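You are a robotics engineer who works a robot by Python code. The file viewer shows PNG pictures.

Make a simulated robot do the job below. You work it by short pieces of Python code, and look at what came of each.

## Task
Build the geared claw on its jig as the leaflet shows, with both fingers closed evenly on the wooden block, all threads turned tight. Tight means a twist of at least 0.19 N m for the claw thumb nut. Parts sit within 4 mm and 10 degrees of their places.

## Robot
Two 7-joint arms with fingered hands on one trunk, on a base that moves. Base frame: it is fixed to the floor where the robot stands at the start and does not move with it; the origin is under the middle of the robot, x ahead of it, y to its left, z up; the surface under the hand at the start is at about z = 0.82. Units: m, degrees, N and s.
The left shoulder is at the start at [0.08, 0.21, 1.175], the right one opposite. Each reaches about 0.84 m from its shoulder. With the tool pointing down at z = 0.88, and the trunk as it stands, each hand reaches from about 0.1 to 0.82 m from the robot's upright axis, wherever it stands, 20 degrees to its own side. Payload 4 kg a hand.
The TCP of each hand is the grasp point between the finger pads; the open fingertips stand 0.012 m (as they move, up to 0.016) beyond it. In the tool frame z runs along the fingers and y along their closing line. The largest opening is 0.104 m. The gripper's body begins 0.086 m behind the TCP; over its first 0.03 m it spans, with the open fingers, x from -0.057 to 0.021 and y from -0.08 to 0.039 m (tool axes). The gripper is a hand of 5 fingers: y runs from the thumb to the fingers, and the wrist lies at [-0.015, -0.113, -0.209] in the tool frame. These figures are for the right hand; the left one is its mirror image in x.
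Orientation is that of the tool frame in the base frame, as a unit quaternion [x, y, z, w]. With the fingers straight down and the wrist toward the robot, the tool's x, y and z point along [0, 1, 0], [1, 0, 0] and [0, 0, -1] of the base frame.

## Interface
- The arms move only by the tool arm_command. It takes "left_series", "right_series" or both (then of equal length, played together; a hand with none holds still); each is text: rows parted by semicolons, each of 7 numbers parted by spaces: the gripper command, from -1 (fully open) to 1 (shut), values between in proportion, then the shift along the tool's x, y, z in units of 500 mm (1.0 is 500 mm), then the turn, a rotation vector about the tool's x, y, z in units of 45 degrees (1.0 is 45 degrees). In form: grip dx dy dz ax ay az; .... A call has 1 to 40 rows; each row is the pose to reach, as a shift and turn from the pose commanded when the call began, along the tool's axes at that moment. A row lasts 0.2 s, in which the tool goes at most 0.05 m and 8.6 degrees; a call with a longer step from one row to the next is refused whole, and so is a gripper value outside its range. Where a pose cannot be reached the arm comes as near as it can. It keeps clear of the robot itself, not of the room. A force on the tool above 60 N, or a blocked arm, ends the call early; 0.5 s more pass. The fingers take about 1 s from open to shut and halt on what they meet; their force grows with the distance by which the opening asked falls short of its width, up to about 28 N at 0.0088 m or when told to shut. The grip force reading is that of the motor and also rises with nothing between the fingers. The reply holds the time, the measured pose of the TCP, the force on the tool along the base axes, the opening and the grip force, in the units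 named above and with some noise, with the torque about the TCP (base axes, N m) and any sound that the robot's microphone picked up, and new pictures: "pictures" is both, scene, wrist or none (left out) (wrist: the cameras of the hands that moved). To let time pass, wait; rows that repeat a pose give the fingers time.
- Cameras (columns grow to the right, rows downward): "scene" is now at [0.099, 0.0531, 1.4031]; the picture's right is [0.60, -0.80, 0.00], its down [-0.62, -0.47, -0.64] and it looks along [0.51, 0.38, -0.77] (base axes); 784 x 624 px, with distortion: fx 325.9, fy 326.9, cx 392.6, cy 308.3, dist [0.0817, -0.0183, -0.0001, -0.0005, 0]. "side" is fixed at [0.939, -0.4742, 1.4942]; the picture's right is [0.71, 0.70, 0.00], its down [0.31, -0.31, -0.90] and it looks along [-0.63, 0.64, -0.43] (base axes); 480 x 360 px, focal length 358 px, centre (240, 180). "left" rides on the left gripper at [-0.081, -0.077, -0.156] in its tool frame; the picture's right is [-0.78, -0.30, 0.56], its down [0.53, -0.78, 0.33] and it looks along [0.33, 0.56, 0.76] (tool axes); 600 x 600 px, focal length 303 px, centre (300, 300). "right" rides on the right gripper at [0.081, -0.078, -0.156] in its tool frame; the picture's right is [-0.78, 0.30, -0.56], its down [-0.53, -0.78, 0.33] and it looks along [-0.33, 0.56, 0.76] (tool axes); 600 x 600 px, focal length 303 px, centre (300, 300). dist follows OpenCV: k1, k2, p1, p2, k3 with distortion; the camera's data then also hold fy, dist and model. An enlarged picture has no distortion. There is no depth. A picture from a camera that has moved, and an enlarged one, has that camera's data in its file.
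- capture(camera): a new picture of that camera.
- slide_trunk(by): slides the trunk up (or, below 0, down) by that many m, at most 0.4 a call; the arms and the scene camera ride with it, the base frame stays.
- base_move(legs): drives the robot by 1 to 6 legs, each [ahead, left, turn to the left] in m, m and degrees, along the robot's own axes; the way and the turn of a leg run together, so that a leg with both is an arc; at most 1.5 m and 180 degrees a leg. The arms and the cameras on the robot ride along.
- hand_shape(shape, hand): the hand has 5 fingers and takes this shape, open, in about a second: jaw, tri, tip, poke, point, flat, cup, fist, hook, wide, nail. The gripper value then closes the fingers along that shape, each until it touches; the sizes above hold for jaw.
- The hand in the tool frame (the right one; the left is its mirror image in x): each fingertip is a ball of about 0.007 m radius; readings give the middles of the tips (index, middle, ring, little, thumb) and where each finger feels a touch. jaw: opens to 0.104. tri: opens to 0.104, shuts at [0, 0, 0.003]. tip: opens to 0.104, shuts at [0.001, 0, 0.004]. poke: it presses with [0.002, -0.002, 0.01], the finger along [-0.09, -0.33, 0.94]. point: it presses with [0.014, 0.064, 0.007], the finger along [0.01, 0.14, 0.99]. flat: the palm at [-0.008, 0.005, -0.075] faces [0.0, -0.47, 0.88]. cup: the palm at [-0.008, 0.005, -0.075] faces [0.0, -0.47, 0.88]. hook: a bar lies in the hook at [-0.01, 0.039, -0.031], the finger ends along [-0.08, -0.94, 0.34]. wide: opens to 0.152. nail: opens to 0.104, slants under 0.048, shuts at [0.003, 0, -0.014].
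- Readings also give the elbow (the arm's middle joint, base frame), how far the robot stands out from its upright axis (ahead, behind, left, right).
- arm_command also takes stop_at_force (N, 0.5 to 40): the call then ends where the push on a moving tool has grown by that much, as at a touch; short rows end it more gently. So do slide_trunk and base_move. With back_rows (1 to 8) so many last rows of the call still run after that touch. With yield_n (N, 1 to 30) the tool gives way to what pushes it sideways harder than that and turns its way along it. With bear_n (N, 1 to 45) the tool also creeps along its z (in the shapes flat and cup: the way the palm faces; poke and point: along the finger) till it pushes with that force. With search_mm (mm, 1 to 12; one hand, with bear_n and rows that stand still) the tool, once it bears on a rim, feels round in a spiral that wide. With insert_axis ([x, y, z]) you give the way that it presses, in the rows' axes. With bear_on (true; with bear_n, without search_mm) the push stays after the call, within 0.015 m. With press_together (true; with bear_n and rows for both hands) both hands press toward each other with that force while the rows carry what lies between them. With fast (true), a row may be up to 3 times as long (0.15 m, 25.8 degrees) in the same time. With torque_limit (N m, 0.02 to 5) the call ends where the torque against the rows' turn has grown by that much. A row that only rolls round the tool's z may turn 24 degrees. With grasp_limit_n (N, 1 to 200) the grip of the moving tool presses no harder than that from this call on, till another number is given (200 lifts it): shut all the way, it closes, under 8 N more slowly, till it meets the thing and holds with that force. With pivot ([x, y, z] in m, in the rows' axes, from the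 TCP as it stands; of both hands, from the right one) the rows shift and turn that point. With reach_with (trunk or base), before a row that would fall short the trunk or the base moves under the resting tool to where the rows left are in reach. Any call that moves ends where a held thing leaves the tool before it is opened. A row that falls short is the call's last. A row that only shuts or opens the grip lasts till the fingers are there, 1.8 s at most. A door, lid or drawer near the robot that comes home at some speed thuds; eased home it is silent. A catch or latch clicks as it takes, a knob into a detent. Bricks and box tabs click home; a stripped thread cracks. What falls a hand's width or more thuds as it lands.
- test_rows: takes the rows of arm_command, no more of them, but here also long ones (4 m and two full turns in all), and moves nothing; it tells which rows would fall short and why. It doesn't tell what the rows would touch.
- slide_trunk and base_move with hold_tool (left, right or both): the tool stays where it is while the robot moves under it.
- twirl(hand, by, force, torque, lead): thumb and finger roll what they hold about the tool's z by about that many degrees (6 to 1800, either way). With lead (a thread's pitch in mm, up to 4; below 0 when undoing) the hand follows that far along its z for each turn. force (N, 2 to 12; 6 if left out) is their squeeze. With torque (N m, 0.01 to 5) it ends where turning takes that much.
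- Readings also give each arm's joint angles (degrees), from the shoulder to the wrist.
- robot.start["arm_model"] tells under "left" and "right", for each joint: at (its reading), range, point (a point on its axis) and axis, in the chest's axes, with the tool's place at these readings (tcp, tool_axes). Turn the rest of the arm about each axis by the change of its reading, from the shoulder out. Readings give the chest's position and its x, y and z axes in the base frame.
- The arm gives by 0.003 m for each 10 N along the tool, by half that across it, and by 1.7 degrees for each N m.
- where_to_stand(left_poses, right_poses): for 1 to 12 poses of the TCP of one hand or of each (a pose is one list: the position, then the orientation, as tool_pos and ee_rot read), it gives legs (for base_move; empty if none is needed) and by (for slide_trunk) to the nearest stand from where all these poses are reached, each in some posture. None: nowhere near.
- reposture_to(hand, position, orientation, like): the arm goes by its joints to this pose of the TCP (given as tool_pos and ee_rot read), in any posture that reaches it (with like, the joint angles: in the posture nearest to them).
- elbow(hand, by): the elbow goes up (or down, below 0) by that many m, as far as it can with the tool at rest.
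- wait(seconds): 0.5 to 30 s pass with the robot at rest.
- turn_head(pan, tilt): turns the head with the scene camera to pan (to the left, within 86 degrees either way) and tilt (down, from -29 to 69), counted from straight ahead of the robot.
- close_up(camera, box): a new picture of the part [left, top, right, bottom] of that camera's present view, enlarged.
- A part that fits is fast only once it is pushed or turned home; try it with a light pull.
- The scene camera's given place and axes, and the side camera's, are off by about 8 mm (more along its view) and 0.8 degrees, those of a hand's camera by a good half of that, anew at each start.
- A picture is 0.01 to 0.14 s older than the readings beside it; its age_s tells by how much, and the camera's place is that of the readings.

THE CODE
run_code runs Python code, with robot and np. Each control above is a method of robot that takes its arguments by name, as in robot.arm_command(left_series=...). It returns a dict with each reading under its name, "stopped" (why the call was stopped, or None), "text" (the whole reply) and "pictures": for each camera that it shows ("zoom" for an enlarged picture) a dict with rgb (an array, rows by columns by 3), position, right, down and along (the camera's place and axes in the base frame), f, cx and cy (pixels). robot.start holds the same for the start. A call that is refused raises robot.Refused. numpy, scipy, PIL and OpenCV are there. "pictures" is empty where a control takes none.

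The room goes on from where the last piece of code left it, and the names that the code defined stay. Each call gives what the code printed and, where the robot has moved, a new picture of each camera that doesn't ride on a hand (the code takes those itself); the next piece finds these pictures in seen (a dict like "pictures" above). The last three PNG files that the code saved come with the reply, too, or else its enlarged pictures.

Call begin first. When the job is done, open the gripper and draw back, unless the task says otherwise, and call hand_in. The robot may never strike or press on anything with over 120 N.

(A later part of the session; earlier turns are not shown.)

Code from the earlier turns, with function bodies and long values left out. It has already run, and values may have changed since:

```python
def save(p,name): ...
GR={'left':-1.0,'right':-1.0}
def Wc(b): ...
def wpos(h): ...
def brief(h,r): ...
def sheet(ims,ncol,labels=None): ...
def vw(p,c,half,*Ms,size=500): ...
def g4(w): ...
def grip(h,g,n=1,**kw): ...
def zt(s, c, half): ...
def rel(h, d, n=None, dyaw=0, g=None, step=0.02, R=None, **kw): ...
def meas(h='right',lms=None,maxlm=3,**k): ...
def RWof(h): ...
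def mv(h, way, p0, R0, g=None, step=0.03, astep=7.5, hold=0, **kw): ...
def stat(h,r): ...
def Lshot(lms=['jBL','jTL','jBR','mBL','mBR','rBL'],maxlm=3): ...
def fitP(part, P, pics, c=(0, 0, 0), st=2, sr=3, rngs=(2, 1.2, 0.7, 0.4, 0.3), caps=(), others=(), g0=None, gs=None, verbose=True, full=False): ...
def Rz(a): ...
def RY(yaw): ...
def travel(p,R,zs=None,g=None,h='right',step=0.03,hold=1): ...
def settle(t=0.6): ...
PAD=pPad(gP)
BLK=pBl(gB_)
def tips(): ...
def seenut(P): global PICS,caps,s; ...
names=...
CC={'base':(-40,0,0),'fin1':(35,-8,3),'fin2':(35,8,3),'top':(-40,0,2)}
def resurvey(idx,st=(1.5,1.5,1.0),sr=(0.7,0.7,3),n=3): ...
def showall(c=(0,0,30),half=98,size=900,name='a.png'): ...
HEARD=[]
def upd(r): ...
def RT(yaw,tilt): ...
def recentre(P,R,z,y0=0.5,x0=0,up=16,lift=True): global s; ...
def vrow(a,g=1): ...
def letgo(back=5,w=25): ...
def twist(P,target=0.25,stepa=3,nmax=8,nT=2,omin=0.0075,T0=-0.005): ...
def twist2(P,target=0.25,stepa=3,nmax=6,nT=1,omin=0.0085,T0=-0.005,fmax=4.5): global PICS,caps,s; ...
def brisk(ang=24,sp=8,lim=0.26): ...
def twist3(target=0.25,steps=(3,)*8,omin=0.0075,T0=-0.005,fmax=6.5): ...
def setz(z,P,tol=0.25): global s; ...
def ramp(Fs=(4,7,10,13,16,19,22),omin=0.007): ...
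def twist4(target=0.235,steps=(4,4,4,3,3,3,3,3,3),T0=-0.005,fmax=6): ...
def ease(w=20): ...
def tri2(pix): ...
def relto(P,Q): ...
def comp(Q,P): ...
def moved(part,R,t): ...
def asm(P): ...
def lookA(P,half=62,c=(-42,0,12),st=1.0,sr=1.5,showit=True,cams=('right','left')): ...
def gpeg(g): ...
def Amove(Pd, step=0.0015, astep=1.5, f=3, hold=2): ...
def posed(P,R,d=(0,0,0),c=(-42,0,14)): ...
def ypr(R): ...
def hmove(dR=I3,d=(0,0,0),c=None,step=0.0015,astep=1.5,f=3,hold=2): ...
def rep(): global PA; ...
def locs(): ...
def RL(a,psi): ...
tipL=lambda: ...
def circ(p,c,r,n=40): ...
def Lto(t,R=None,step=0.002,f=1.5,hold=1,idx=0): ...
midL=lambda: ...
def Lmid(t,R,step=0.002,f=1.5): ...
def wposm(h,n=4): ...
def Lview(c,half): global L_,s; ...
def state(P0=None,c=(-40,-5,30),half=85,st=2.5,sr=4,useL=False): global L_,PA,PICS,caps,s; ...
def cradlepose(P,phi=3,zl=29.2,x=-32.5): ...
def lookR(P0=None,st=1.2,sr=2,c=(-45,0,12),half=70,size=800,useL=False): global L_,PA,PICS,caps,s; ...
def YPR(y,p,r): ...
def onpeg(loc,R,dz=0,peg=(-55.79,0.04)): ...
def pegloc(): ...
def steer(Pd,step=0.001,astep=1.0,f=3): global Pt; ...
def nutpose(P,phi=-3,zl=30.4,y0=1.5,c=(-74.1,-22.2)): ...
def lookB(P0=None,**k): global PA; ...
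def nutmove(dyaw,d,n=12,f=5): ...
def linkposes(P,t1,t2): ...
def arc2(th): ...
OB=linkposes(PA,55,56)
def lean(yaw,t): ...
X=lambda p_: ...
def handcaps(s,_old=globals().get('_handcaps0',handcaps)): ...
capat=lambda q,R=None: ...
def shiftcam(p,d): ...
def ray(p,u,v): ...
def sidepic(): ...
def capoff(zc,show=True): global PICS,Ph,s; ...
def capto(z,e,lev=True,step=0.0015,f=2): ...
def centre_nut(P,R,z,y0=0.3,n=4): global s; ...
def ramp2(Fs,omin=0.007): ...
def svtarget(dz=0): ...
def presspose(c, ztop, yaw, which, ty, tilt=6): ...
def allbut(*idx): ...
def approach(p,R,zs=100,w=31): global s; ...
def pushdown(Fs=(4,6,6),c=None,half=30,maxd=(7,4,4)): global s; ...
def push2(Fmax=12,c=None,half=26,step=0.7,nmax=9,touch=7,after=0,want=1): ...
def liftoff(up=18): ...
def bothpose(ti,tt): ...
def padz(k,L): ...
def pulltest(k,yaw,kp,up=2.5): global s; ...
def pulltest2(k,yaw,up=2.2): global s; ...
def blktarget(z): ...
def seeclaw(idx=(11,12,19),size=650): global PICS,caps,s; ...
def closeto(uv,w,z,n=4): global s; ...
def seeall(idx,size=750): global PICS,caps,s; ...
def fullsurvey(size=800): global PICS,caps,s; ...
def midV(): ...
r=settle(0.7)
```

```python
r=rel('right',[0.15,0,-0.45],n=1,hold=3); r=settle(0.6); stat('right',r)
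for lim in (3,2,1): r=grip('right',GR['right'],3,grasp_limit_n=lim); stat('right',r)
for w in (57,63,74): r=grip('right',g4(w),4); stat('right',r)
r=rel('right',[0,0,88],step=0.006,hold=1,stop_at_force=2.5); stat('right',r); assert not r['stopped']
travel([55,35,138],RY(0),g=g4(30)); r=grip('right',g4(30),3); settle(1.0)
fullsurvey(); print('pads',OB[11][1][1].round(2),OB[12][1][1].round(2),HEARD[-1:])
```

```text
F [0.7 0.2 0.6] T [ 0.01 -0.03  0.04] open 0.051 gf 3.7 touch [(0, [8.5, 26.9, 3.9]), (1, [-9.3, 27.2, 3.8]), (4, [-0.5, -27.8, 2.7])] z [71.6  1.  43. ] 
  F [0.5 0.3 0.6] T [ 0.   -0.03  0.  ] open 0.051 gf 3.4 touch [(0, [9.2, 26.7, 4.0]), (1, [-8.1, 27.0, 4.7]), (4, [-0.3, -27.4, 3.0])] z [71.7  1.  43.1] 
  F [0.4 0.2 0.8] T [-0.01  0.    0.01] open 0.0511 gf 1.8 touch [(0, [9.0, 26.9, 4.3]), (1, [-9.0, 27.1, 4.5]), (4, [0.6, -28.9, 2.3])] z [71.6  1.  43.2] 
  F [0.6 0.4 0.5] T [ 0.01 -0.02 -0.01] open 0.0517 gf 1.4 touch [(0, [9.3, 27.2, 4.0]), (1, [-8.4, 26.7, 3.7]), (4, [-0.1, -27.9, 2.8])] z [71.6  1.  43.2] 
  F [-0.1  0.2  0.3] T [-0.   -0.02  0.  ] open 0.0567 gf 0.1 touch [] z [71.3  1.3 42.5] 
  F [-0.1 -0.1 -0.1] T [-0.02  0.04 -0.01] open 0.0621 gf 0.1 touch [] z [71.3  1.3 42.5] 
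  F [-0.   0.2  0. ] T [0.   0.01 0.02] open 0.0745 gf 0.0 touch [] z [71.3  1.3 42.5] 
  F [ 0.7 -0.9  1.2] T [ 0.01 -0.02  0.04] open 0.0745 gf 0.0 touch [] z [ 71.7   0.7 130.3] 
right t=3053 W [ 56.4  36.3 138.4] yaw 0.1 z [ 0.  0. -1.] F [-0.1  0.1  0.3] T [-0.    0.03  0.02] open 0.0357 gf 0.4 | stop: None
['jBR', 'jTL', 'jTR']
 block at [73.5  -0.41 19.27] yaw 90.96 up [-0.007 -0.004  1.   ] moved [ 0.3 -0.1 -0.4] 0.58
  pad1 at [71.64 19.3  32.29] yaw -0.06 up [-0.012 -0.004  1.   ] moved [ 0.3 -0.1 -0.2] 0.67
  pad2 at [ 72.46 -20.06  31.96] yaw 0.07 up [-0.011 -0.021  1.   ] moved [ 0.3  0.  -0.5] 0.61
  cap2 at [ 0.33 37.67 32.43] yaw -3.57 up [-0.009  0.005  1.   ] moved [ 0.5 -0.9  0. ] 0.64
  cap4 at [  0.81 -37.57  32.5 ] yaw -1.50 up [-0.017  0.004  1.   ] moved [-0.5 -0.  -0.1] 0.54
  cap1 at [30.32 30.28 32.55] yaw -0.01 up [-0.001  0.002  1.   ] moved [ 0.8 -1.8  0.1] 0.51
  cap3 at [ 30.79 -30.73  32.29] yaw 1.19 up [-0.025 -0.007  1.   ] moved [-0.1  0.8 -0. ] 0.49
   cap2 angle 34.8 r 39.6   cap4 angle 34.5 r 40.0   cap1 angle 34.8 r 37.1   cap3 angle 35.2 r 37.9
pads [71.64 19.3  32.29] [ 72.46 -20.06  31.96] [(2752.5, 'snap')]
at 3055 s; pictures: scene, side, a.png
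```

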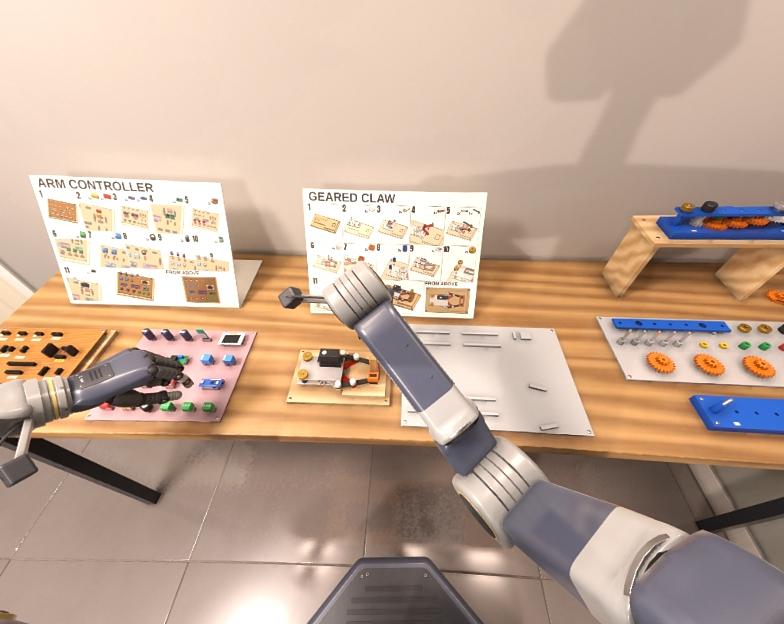

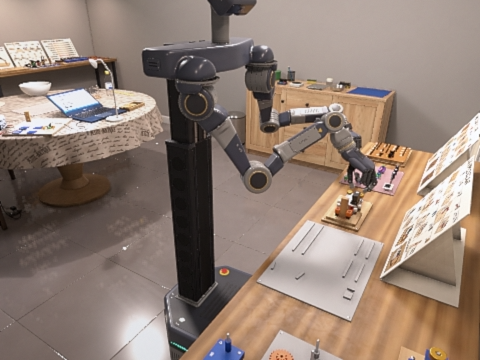

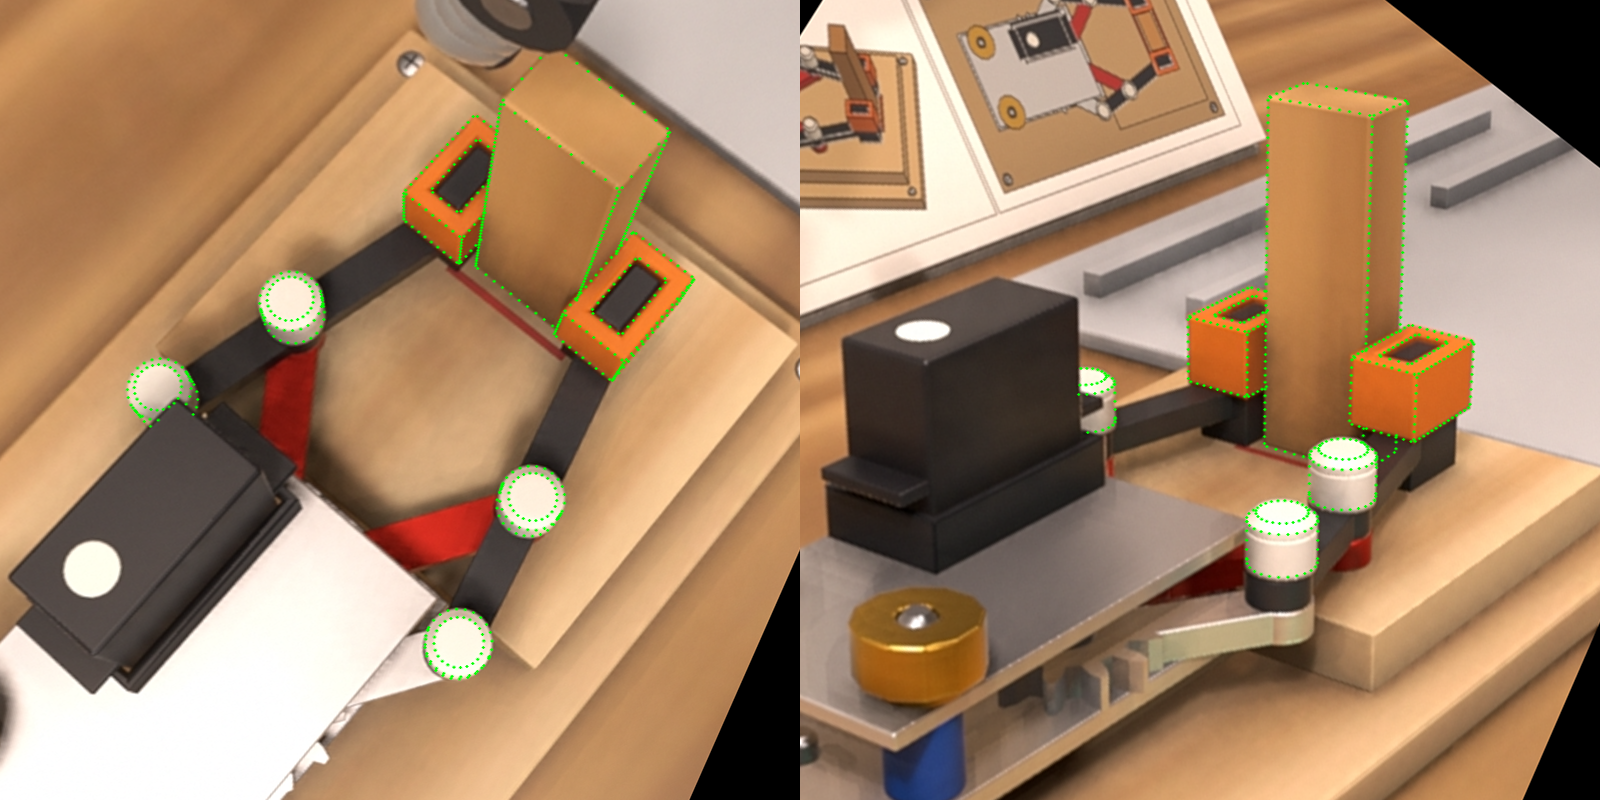

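```python
ims=[]
for v in (11.6,-12.4):
    travel([95,v+78,135],RY(0)); settle(0.8); s=meas(); print('camera at',Wc(s.t).round(1))
    c=np.array([68,v,44]); ims.append(vw(zt(s,c,22),c,20,size=650))
save(sheet(ims,2),'b.png')
travel([-30,25,135],RY(20)); settle(0.8)
s=meas(); L=Lshot(); caps=handcaps(s); PICS=[zt(s,[-20,0,35],85),zt(L,[-20,0,35],85)]
resurvey([0,15,16,17,14,18],n=3,st=(1.2,1.2,0.6))
lp=linkposes(OB[0][1],34.8,34.6)
for k in range(1,7): OB[k]=lp[k]
save(sheet([vw(p_,[-15,0,35],82,size=800) for p_ in PICS],2),'a.png')
```

```text
right t=3056 W [ 97.   88.3 133.5] yaw -0.1 z [-0.    -0.003 -1.   ] F [-0.3 -0.4 -0.6] T [ 0.01 -0.04 -0.01] open 0.0293 gf 0.2 | stop: None
camera at [ 16.8  12.7 280.5]
right t=3058 W [ 94.3  63.7 135.9] yaw 0.1 z [ 0.002  0.004 -1.   ] F [ 0.   0.9 -0.7] T [-0.03 -0.    0.02] open 0.0293 gf 0.1 | stop: None
camera at [ 15.7 -13.5 281.5]
right t=3060 W [-32.1  25.5 135.2] yaw 20.1 z [-0.007 -0.002 -1.   ] F [-0.5  0.6  0. ] T [-0.01 -0.01  0.03] open 0.0293 gf 0.1 | stop: None
  base at [-0.19 -0.24 18.55] yaw -0.43 up [0.006 0.001 1.   ] moved [-0.  -0.3 -0.1] 0.53
   top at [ 0.06 -0.26 33.84] yaw -0.12 up [-0.002 -0.021  1.   ] moved [-0.1  0.7  0. ] 0.52
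  nut1 at [-74.01  22.15  39.49] yaw -4.71 up [-0.016 -0.016  1.   ] moved [-0.1  0.2  0. ] 0.66
  nut2 at [-74.48 -21.72  38.94] yaw 2.75 up [-0.004 -0.008  1.   ] moved [ 0.1  0.2 -0.3] 0.60
   sp2 at [-74.79 -22.31  19.31] yaw -11.38 up [-0.042  0.014  0.999] moved [ 0.5  0.  -0.1] 0.63
 servo at [-32.03  14.29  37.21] yaw 0.20 up [0.007 0.006 1.   ] moved [-0.1 -0.   0.1] 0.54
at 3061 s; pictures: scene, side, b.png, a.png
```

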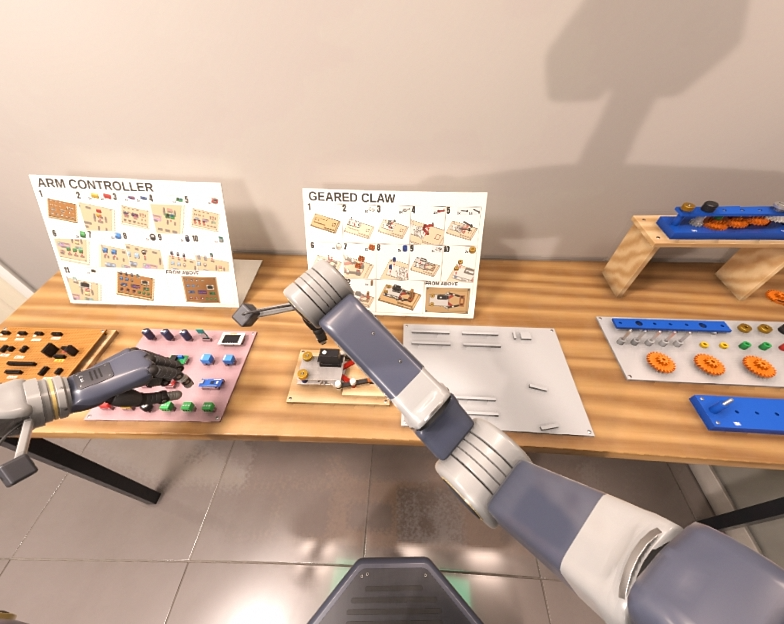

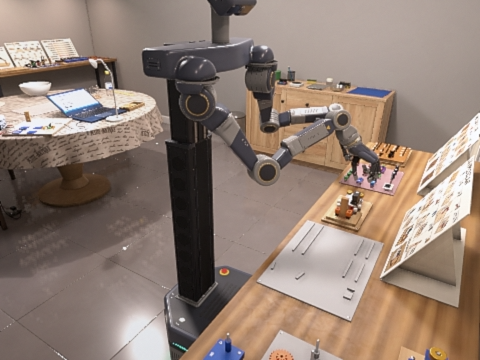

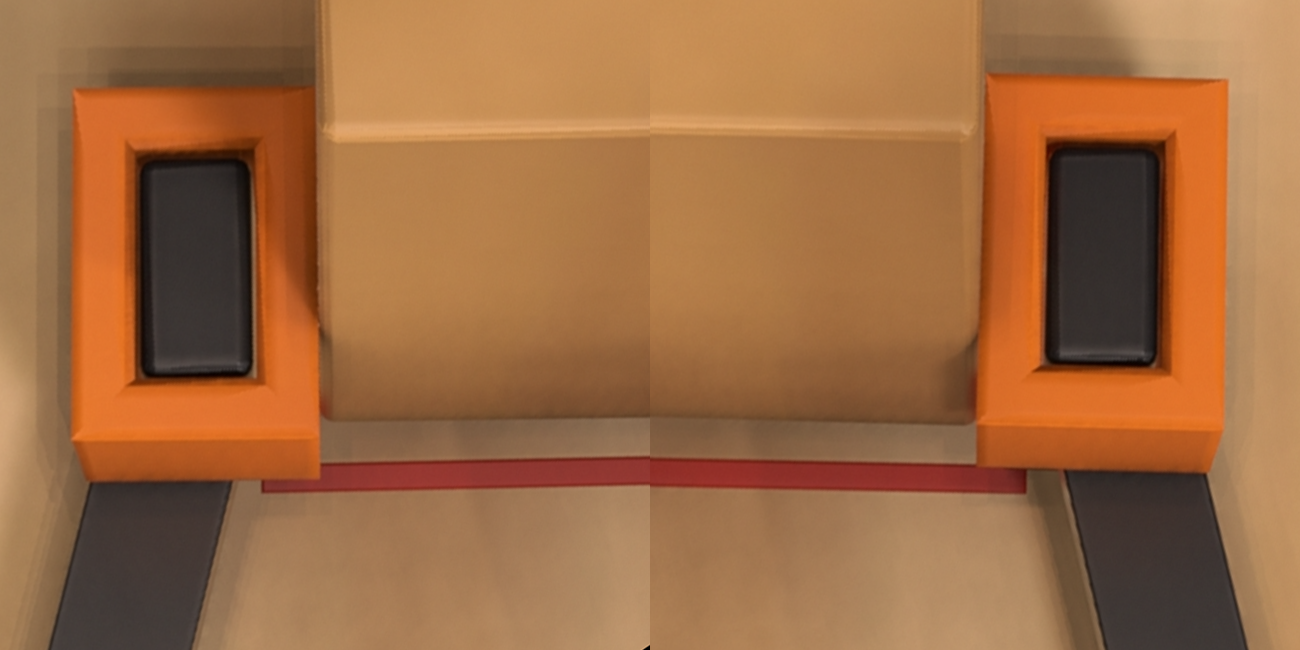

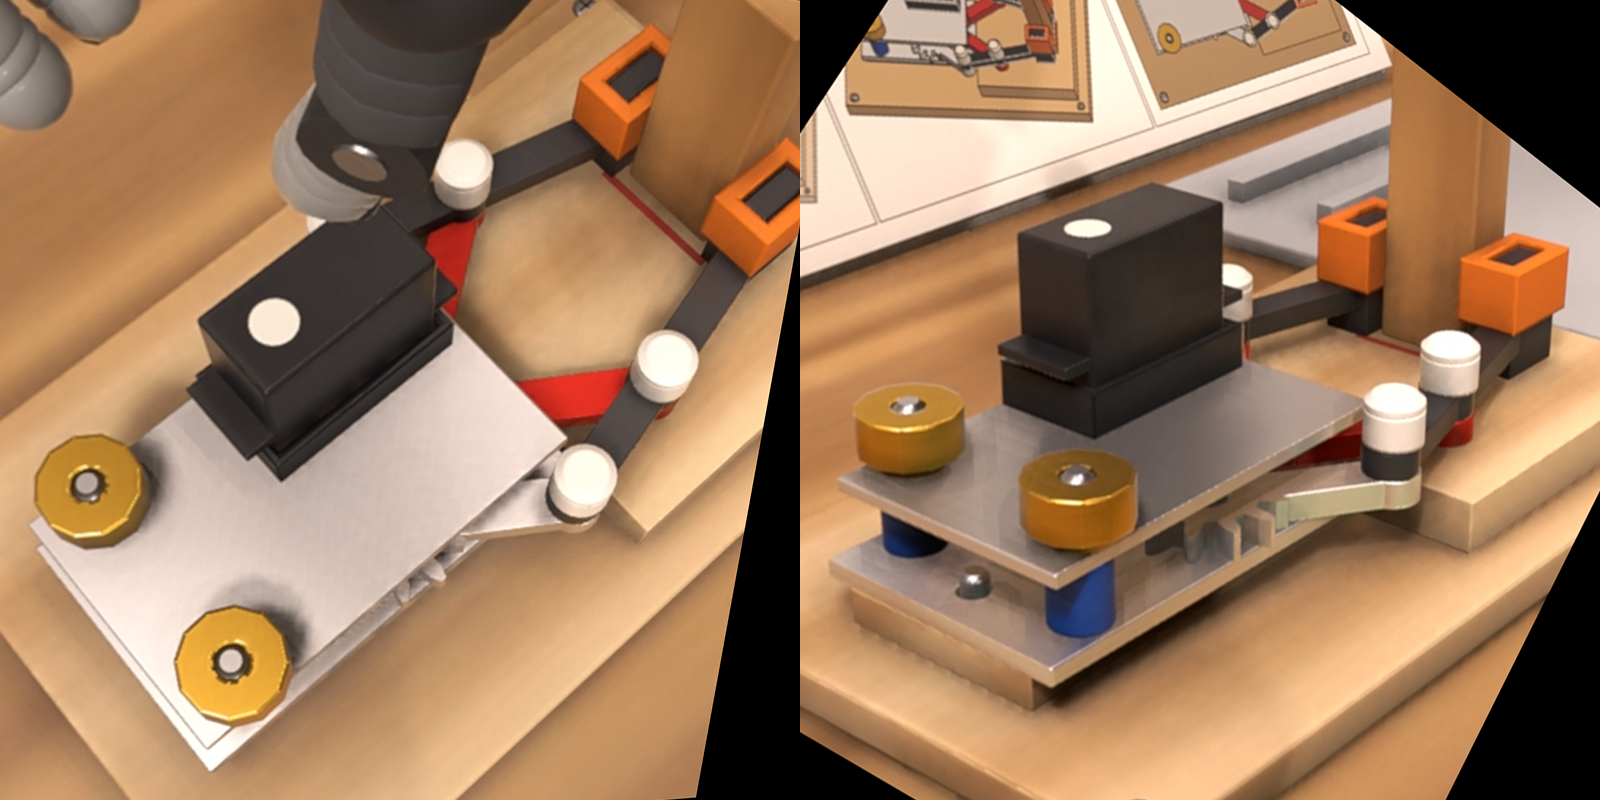

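```python
ref={k:OB[k][1][1].copy() for k in (11,12,19,18)}
r=mv('right',[([-20,10,175],RY(20)),([120,-110,200],RY(20))],wpos('right'),RWof('right'),step=0.02,hold=1); r=grip('right',-1,4,grasp_limit_n=200); brief('right',r)
r=settle(10)
L=Lshot(); PICS=[zt(L,[10,0,45],100)]; caps=[]
for k in ref:
    Q=fitP(OB[k][0],OB[k][1],PICS,CC.get(names[k],(0,0,7)),(0.5,0.5,0.3),(0.3,0.3,1),(1.2,0.8,0.5,0.35),(),[o for j,o in enumerate(OB) if j!=k],verbose=False); print(names[k],'shift',(Q[1]-ref[k]).round(2))
imL=vw(PICS[0],[10,0,45],96,size=784)
p0,R0=wpos('left'),RWof('left')
r=mv('left',[(p0+[0,-10,60],R0),(p0+[-20,-50,90],R0)],p0,R0,step=0.015,hold=1); r=grip('left',-1,4); brief('left',r)
settle(1.0)
z=robot.close_up(camera='scene',box=[280,318,405,416])['pictures']['zoom']
save(sheet([imL,z['rgb']],2),'a.png'); print(HEARD)
```

```text
right t=3066 W [ 120.  -109.6  201. ] yaw 20.0 z [ 0.  0. -1.] F [ 0.5 -0.1  0.2] T [-0.01  0.    0.03] open 0.1017 gf 0.1 | stop: None
pad1 shift [-0.03 -0.04 -0.02]
pad2 shift [-0.02  0.03 -0.  ]
block shift [ 0.2   0.32 -0.04]
servo shift [-0.   -0.09 -0.02]
left t=3084 W [-283.4 -138.8  194.5] yaw -44.9 z [ 0.304  0.295 -0.906] F [0.1 0.4 0.1] T [0.   0.   0.01] open 0.0983 gf 0.1 | stop: None
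[(2625.4, 'snap'), (2649.3, 'snap'), (2682.0, 'snap'), (2700.2, 'snap'), (2731.0, 'snap'), (2752.5, 'snap')]
at 3085 s; pictures: scene, side, a.png
```

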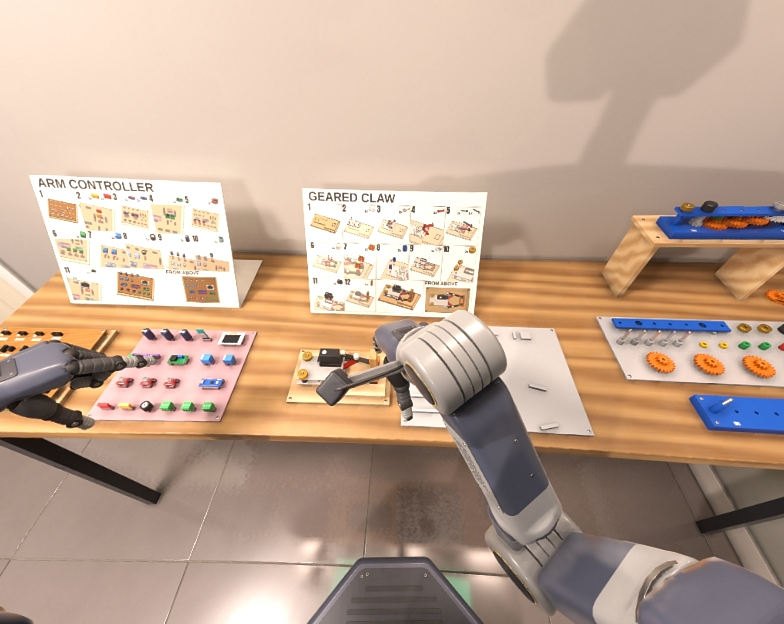

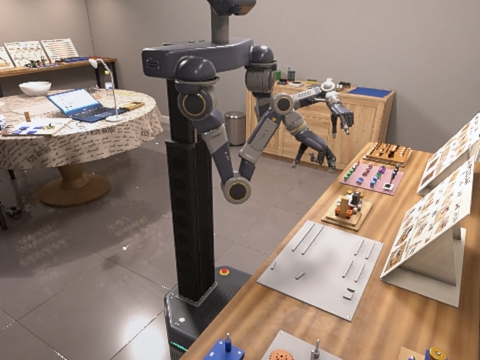

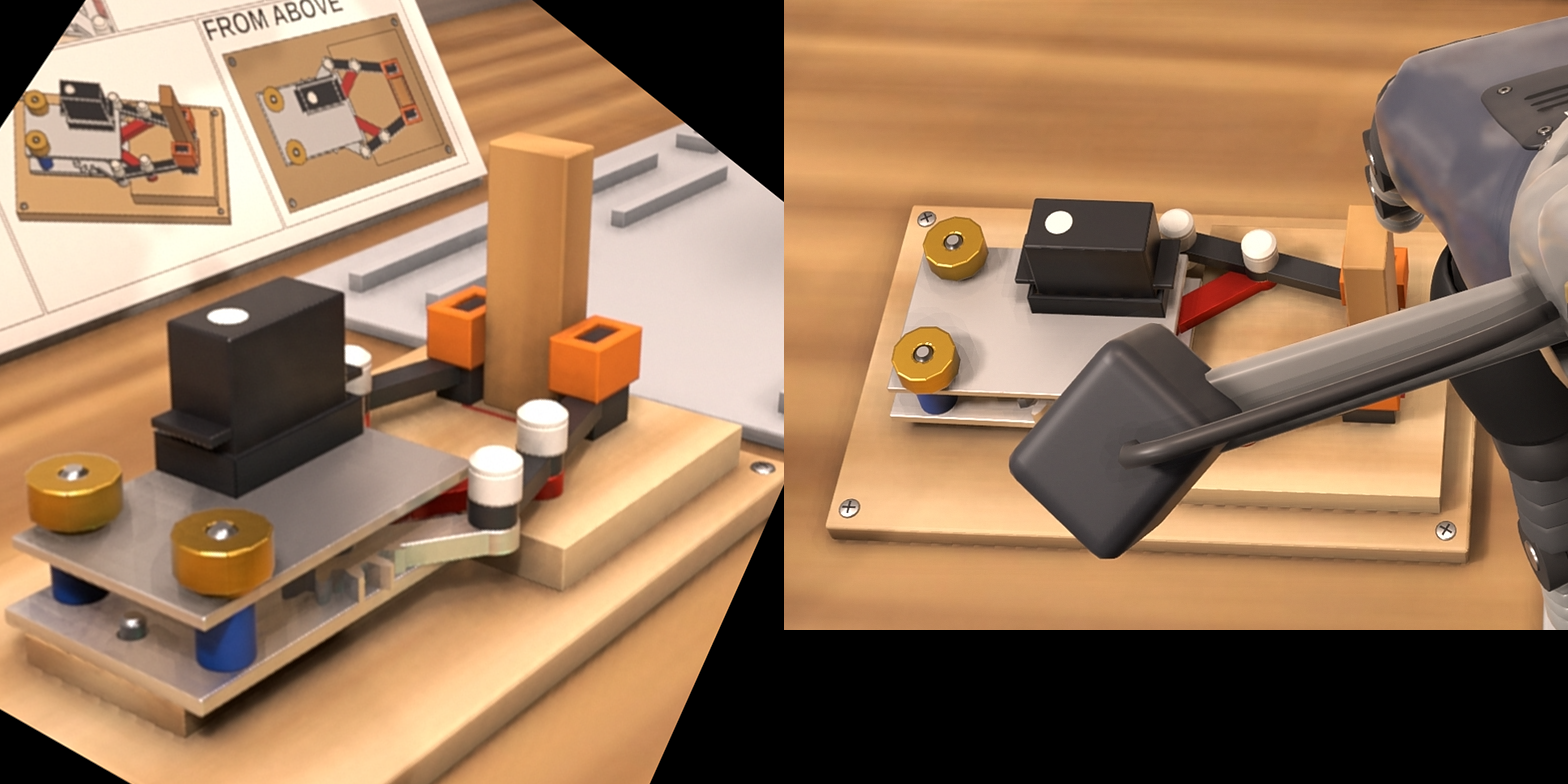

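Request:
hand_in()

```text
Handed in.
```

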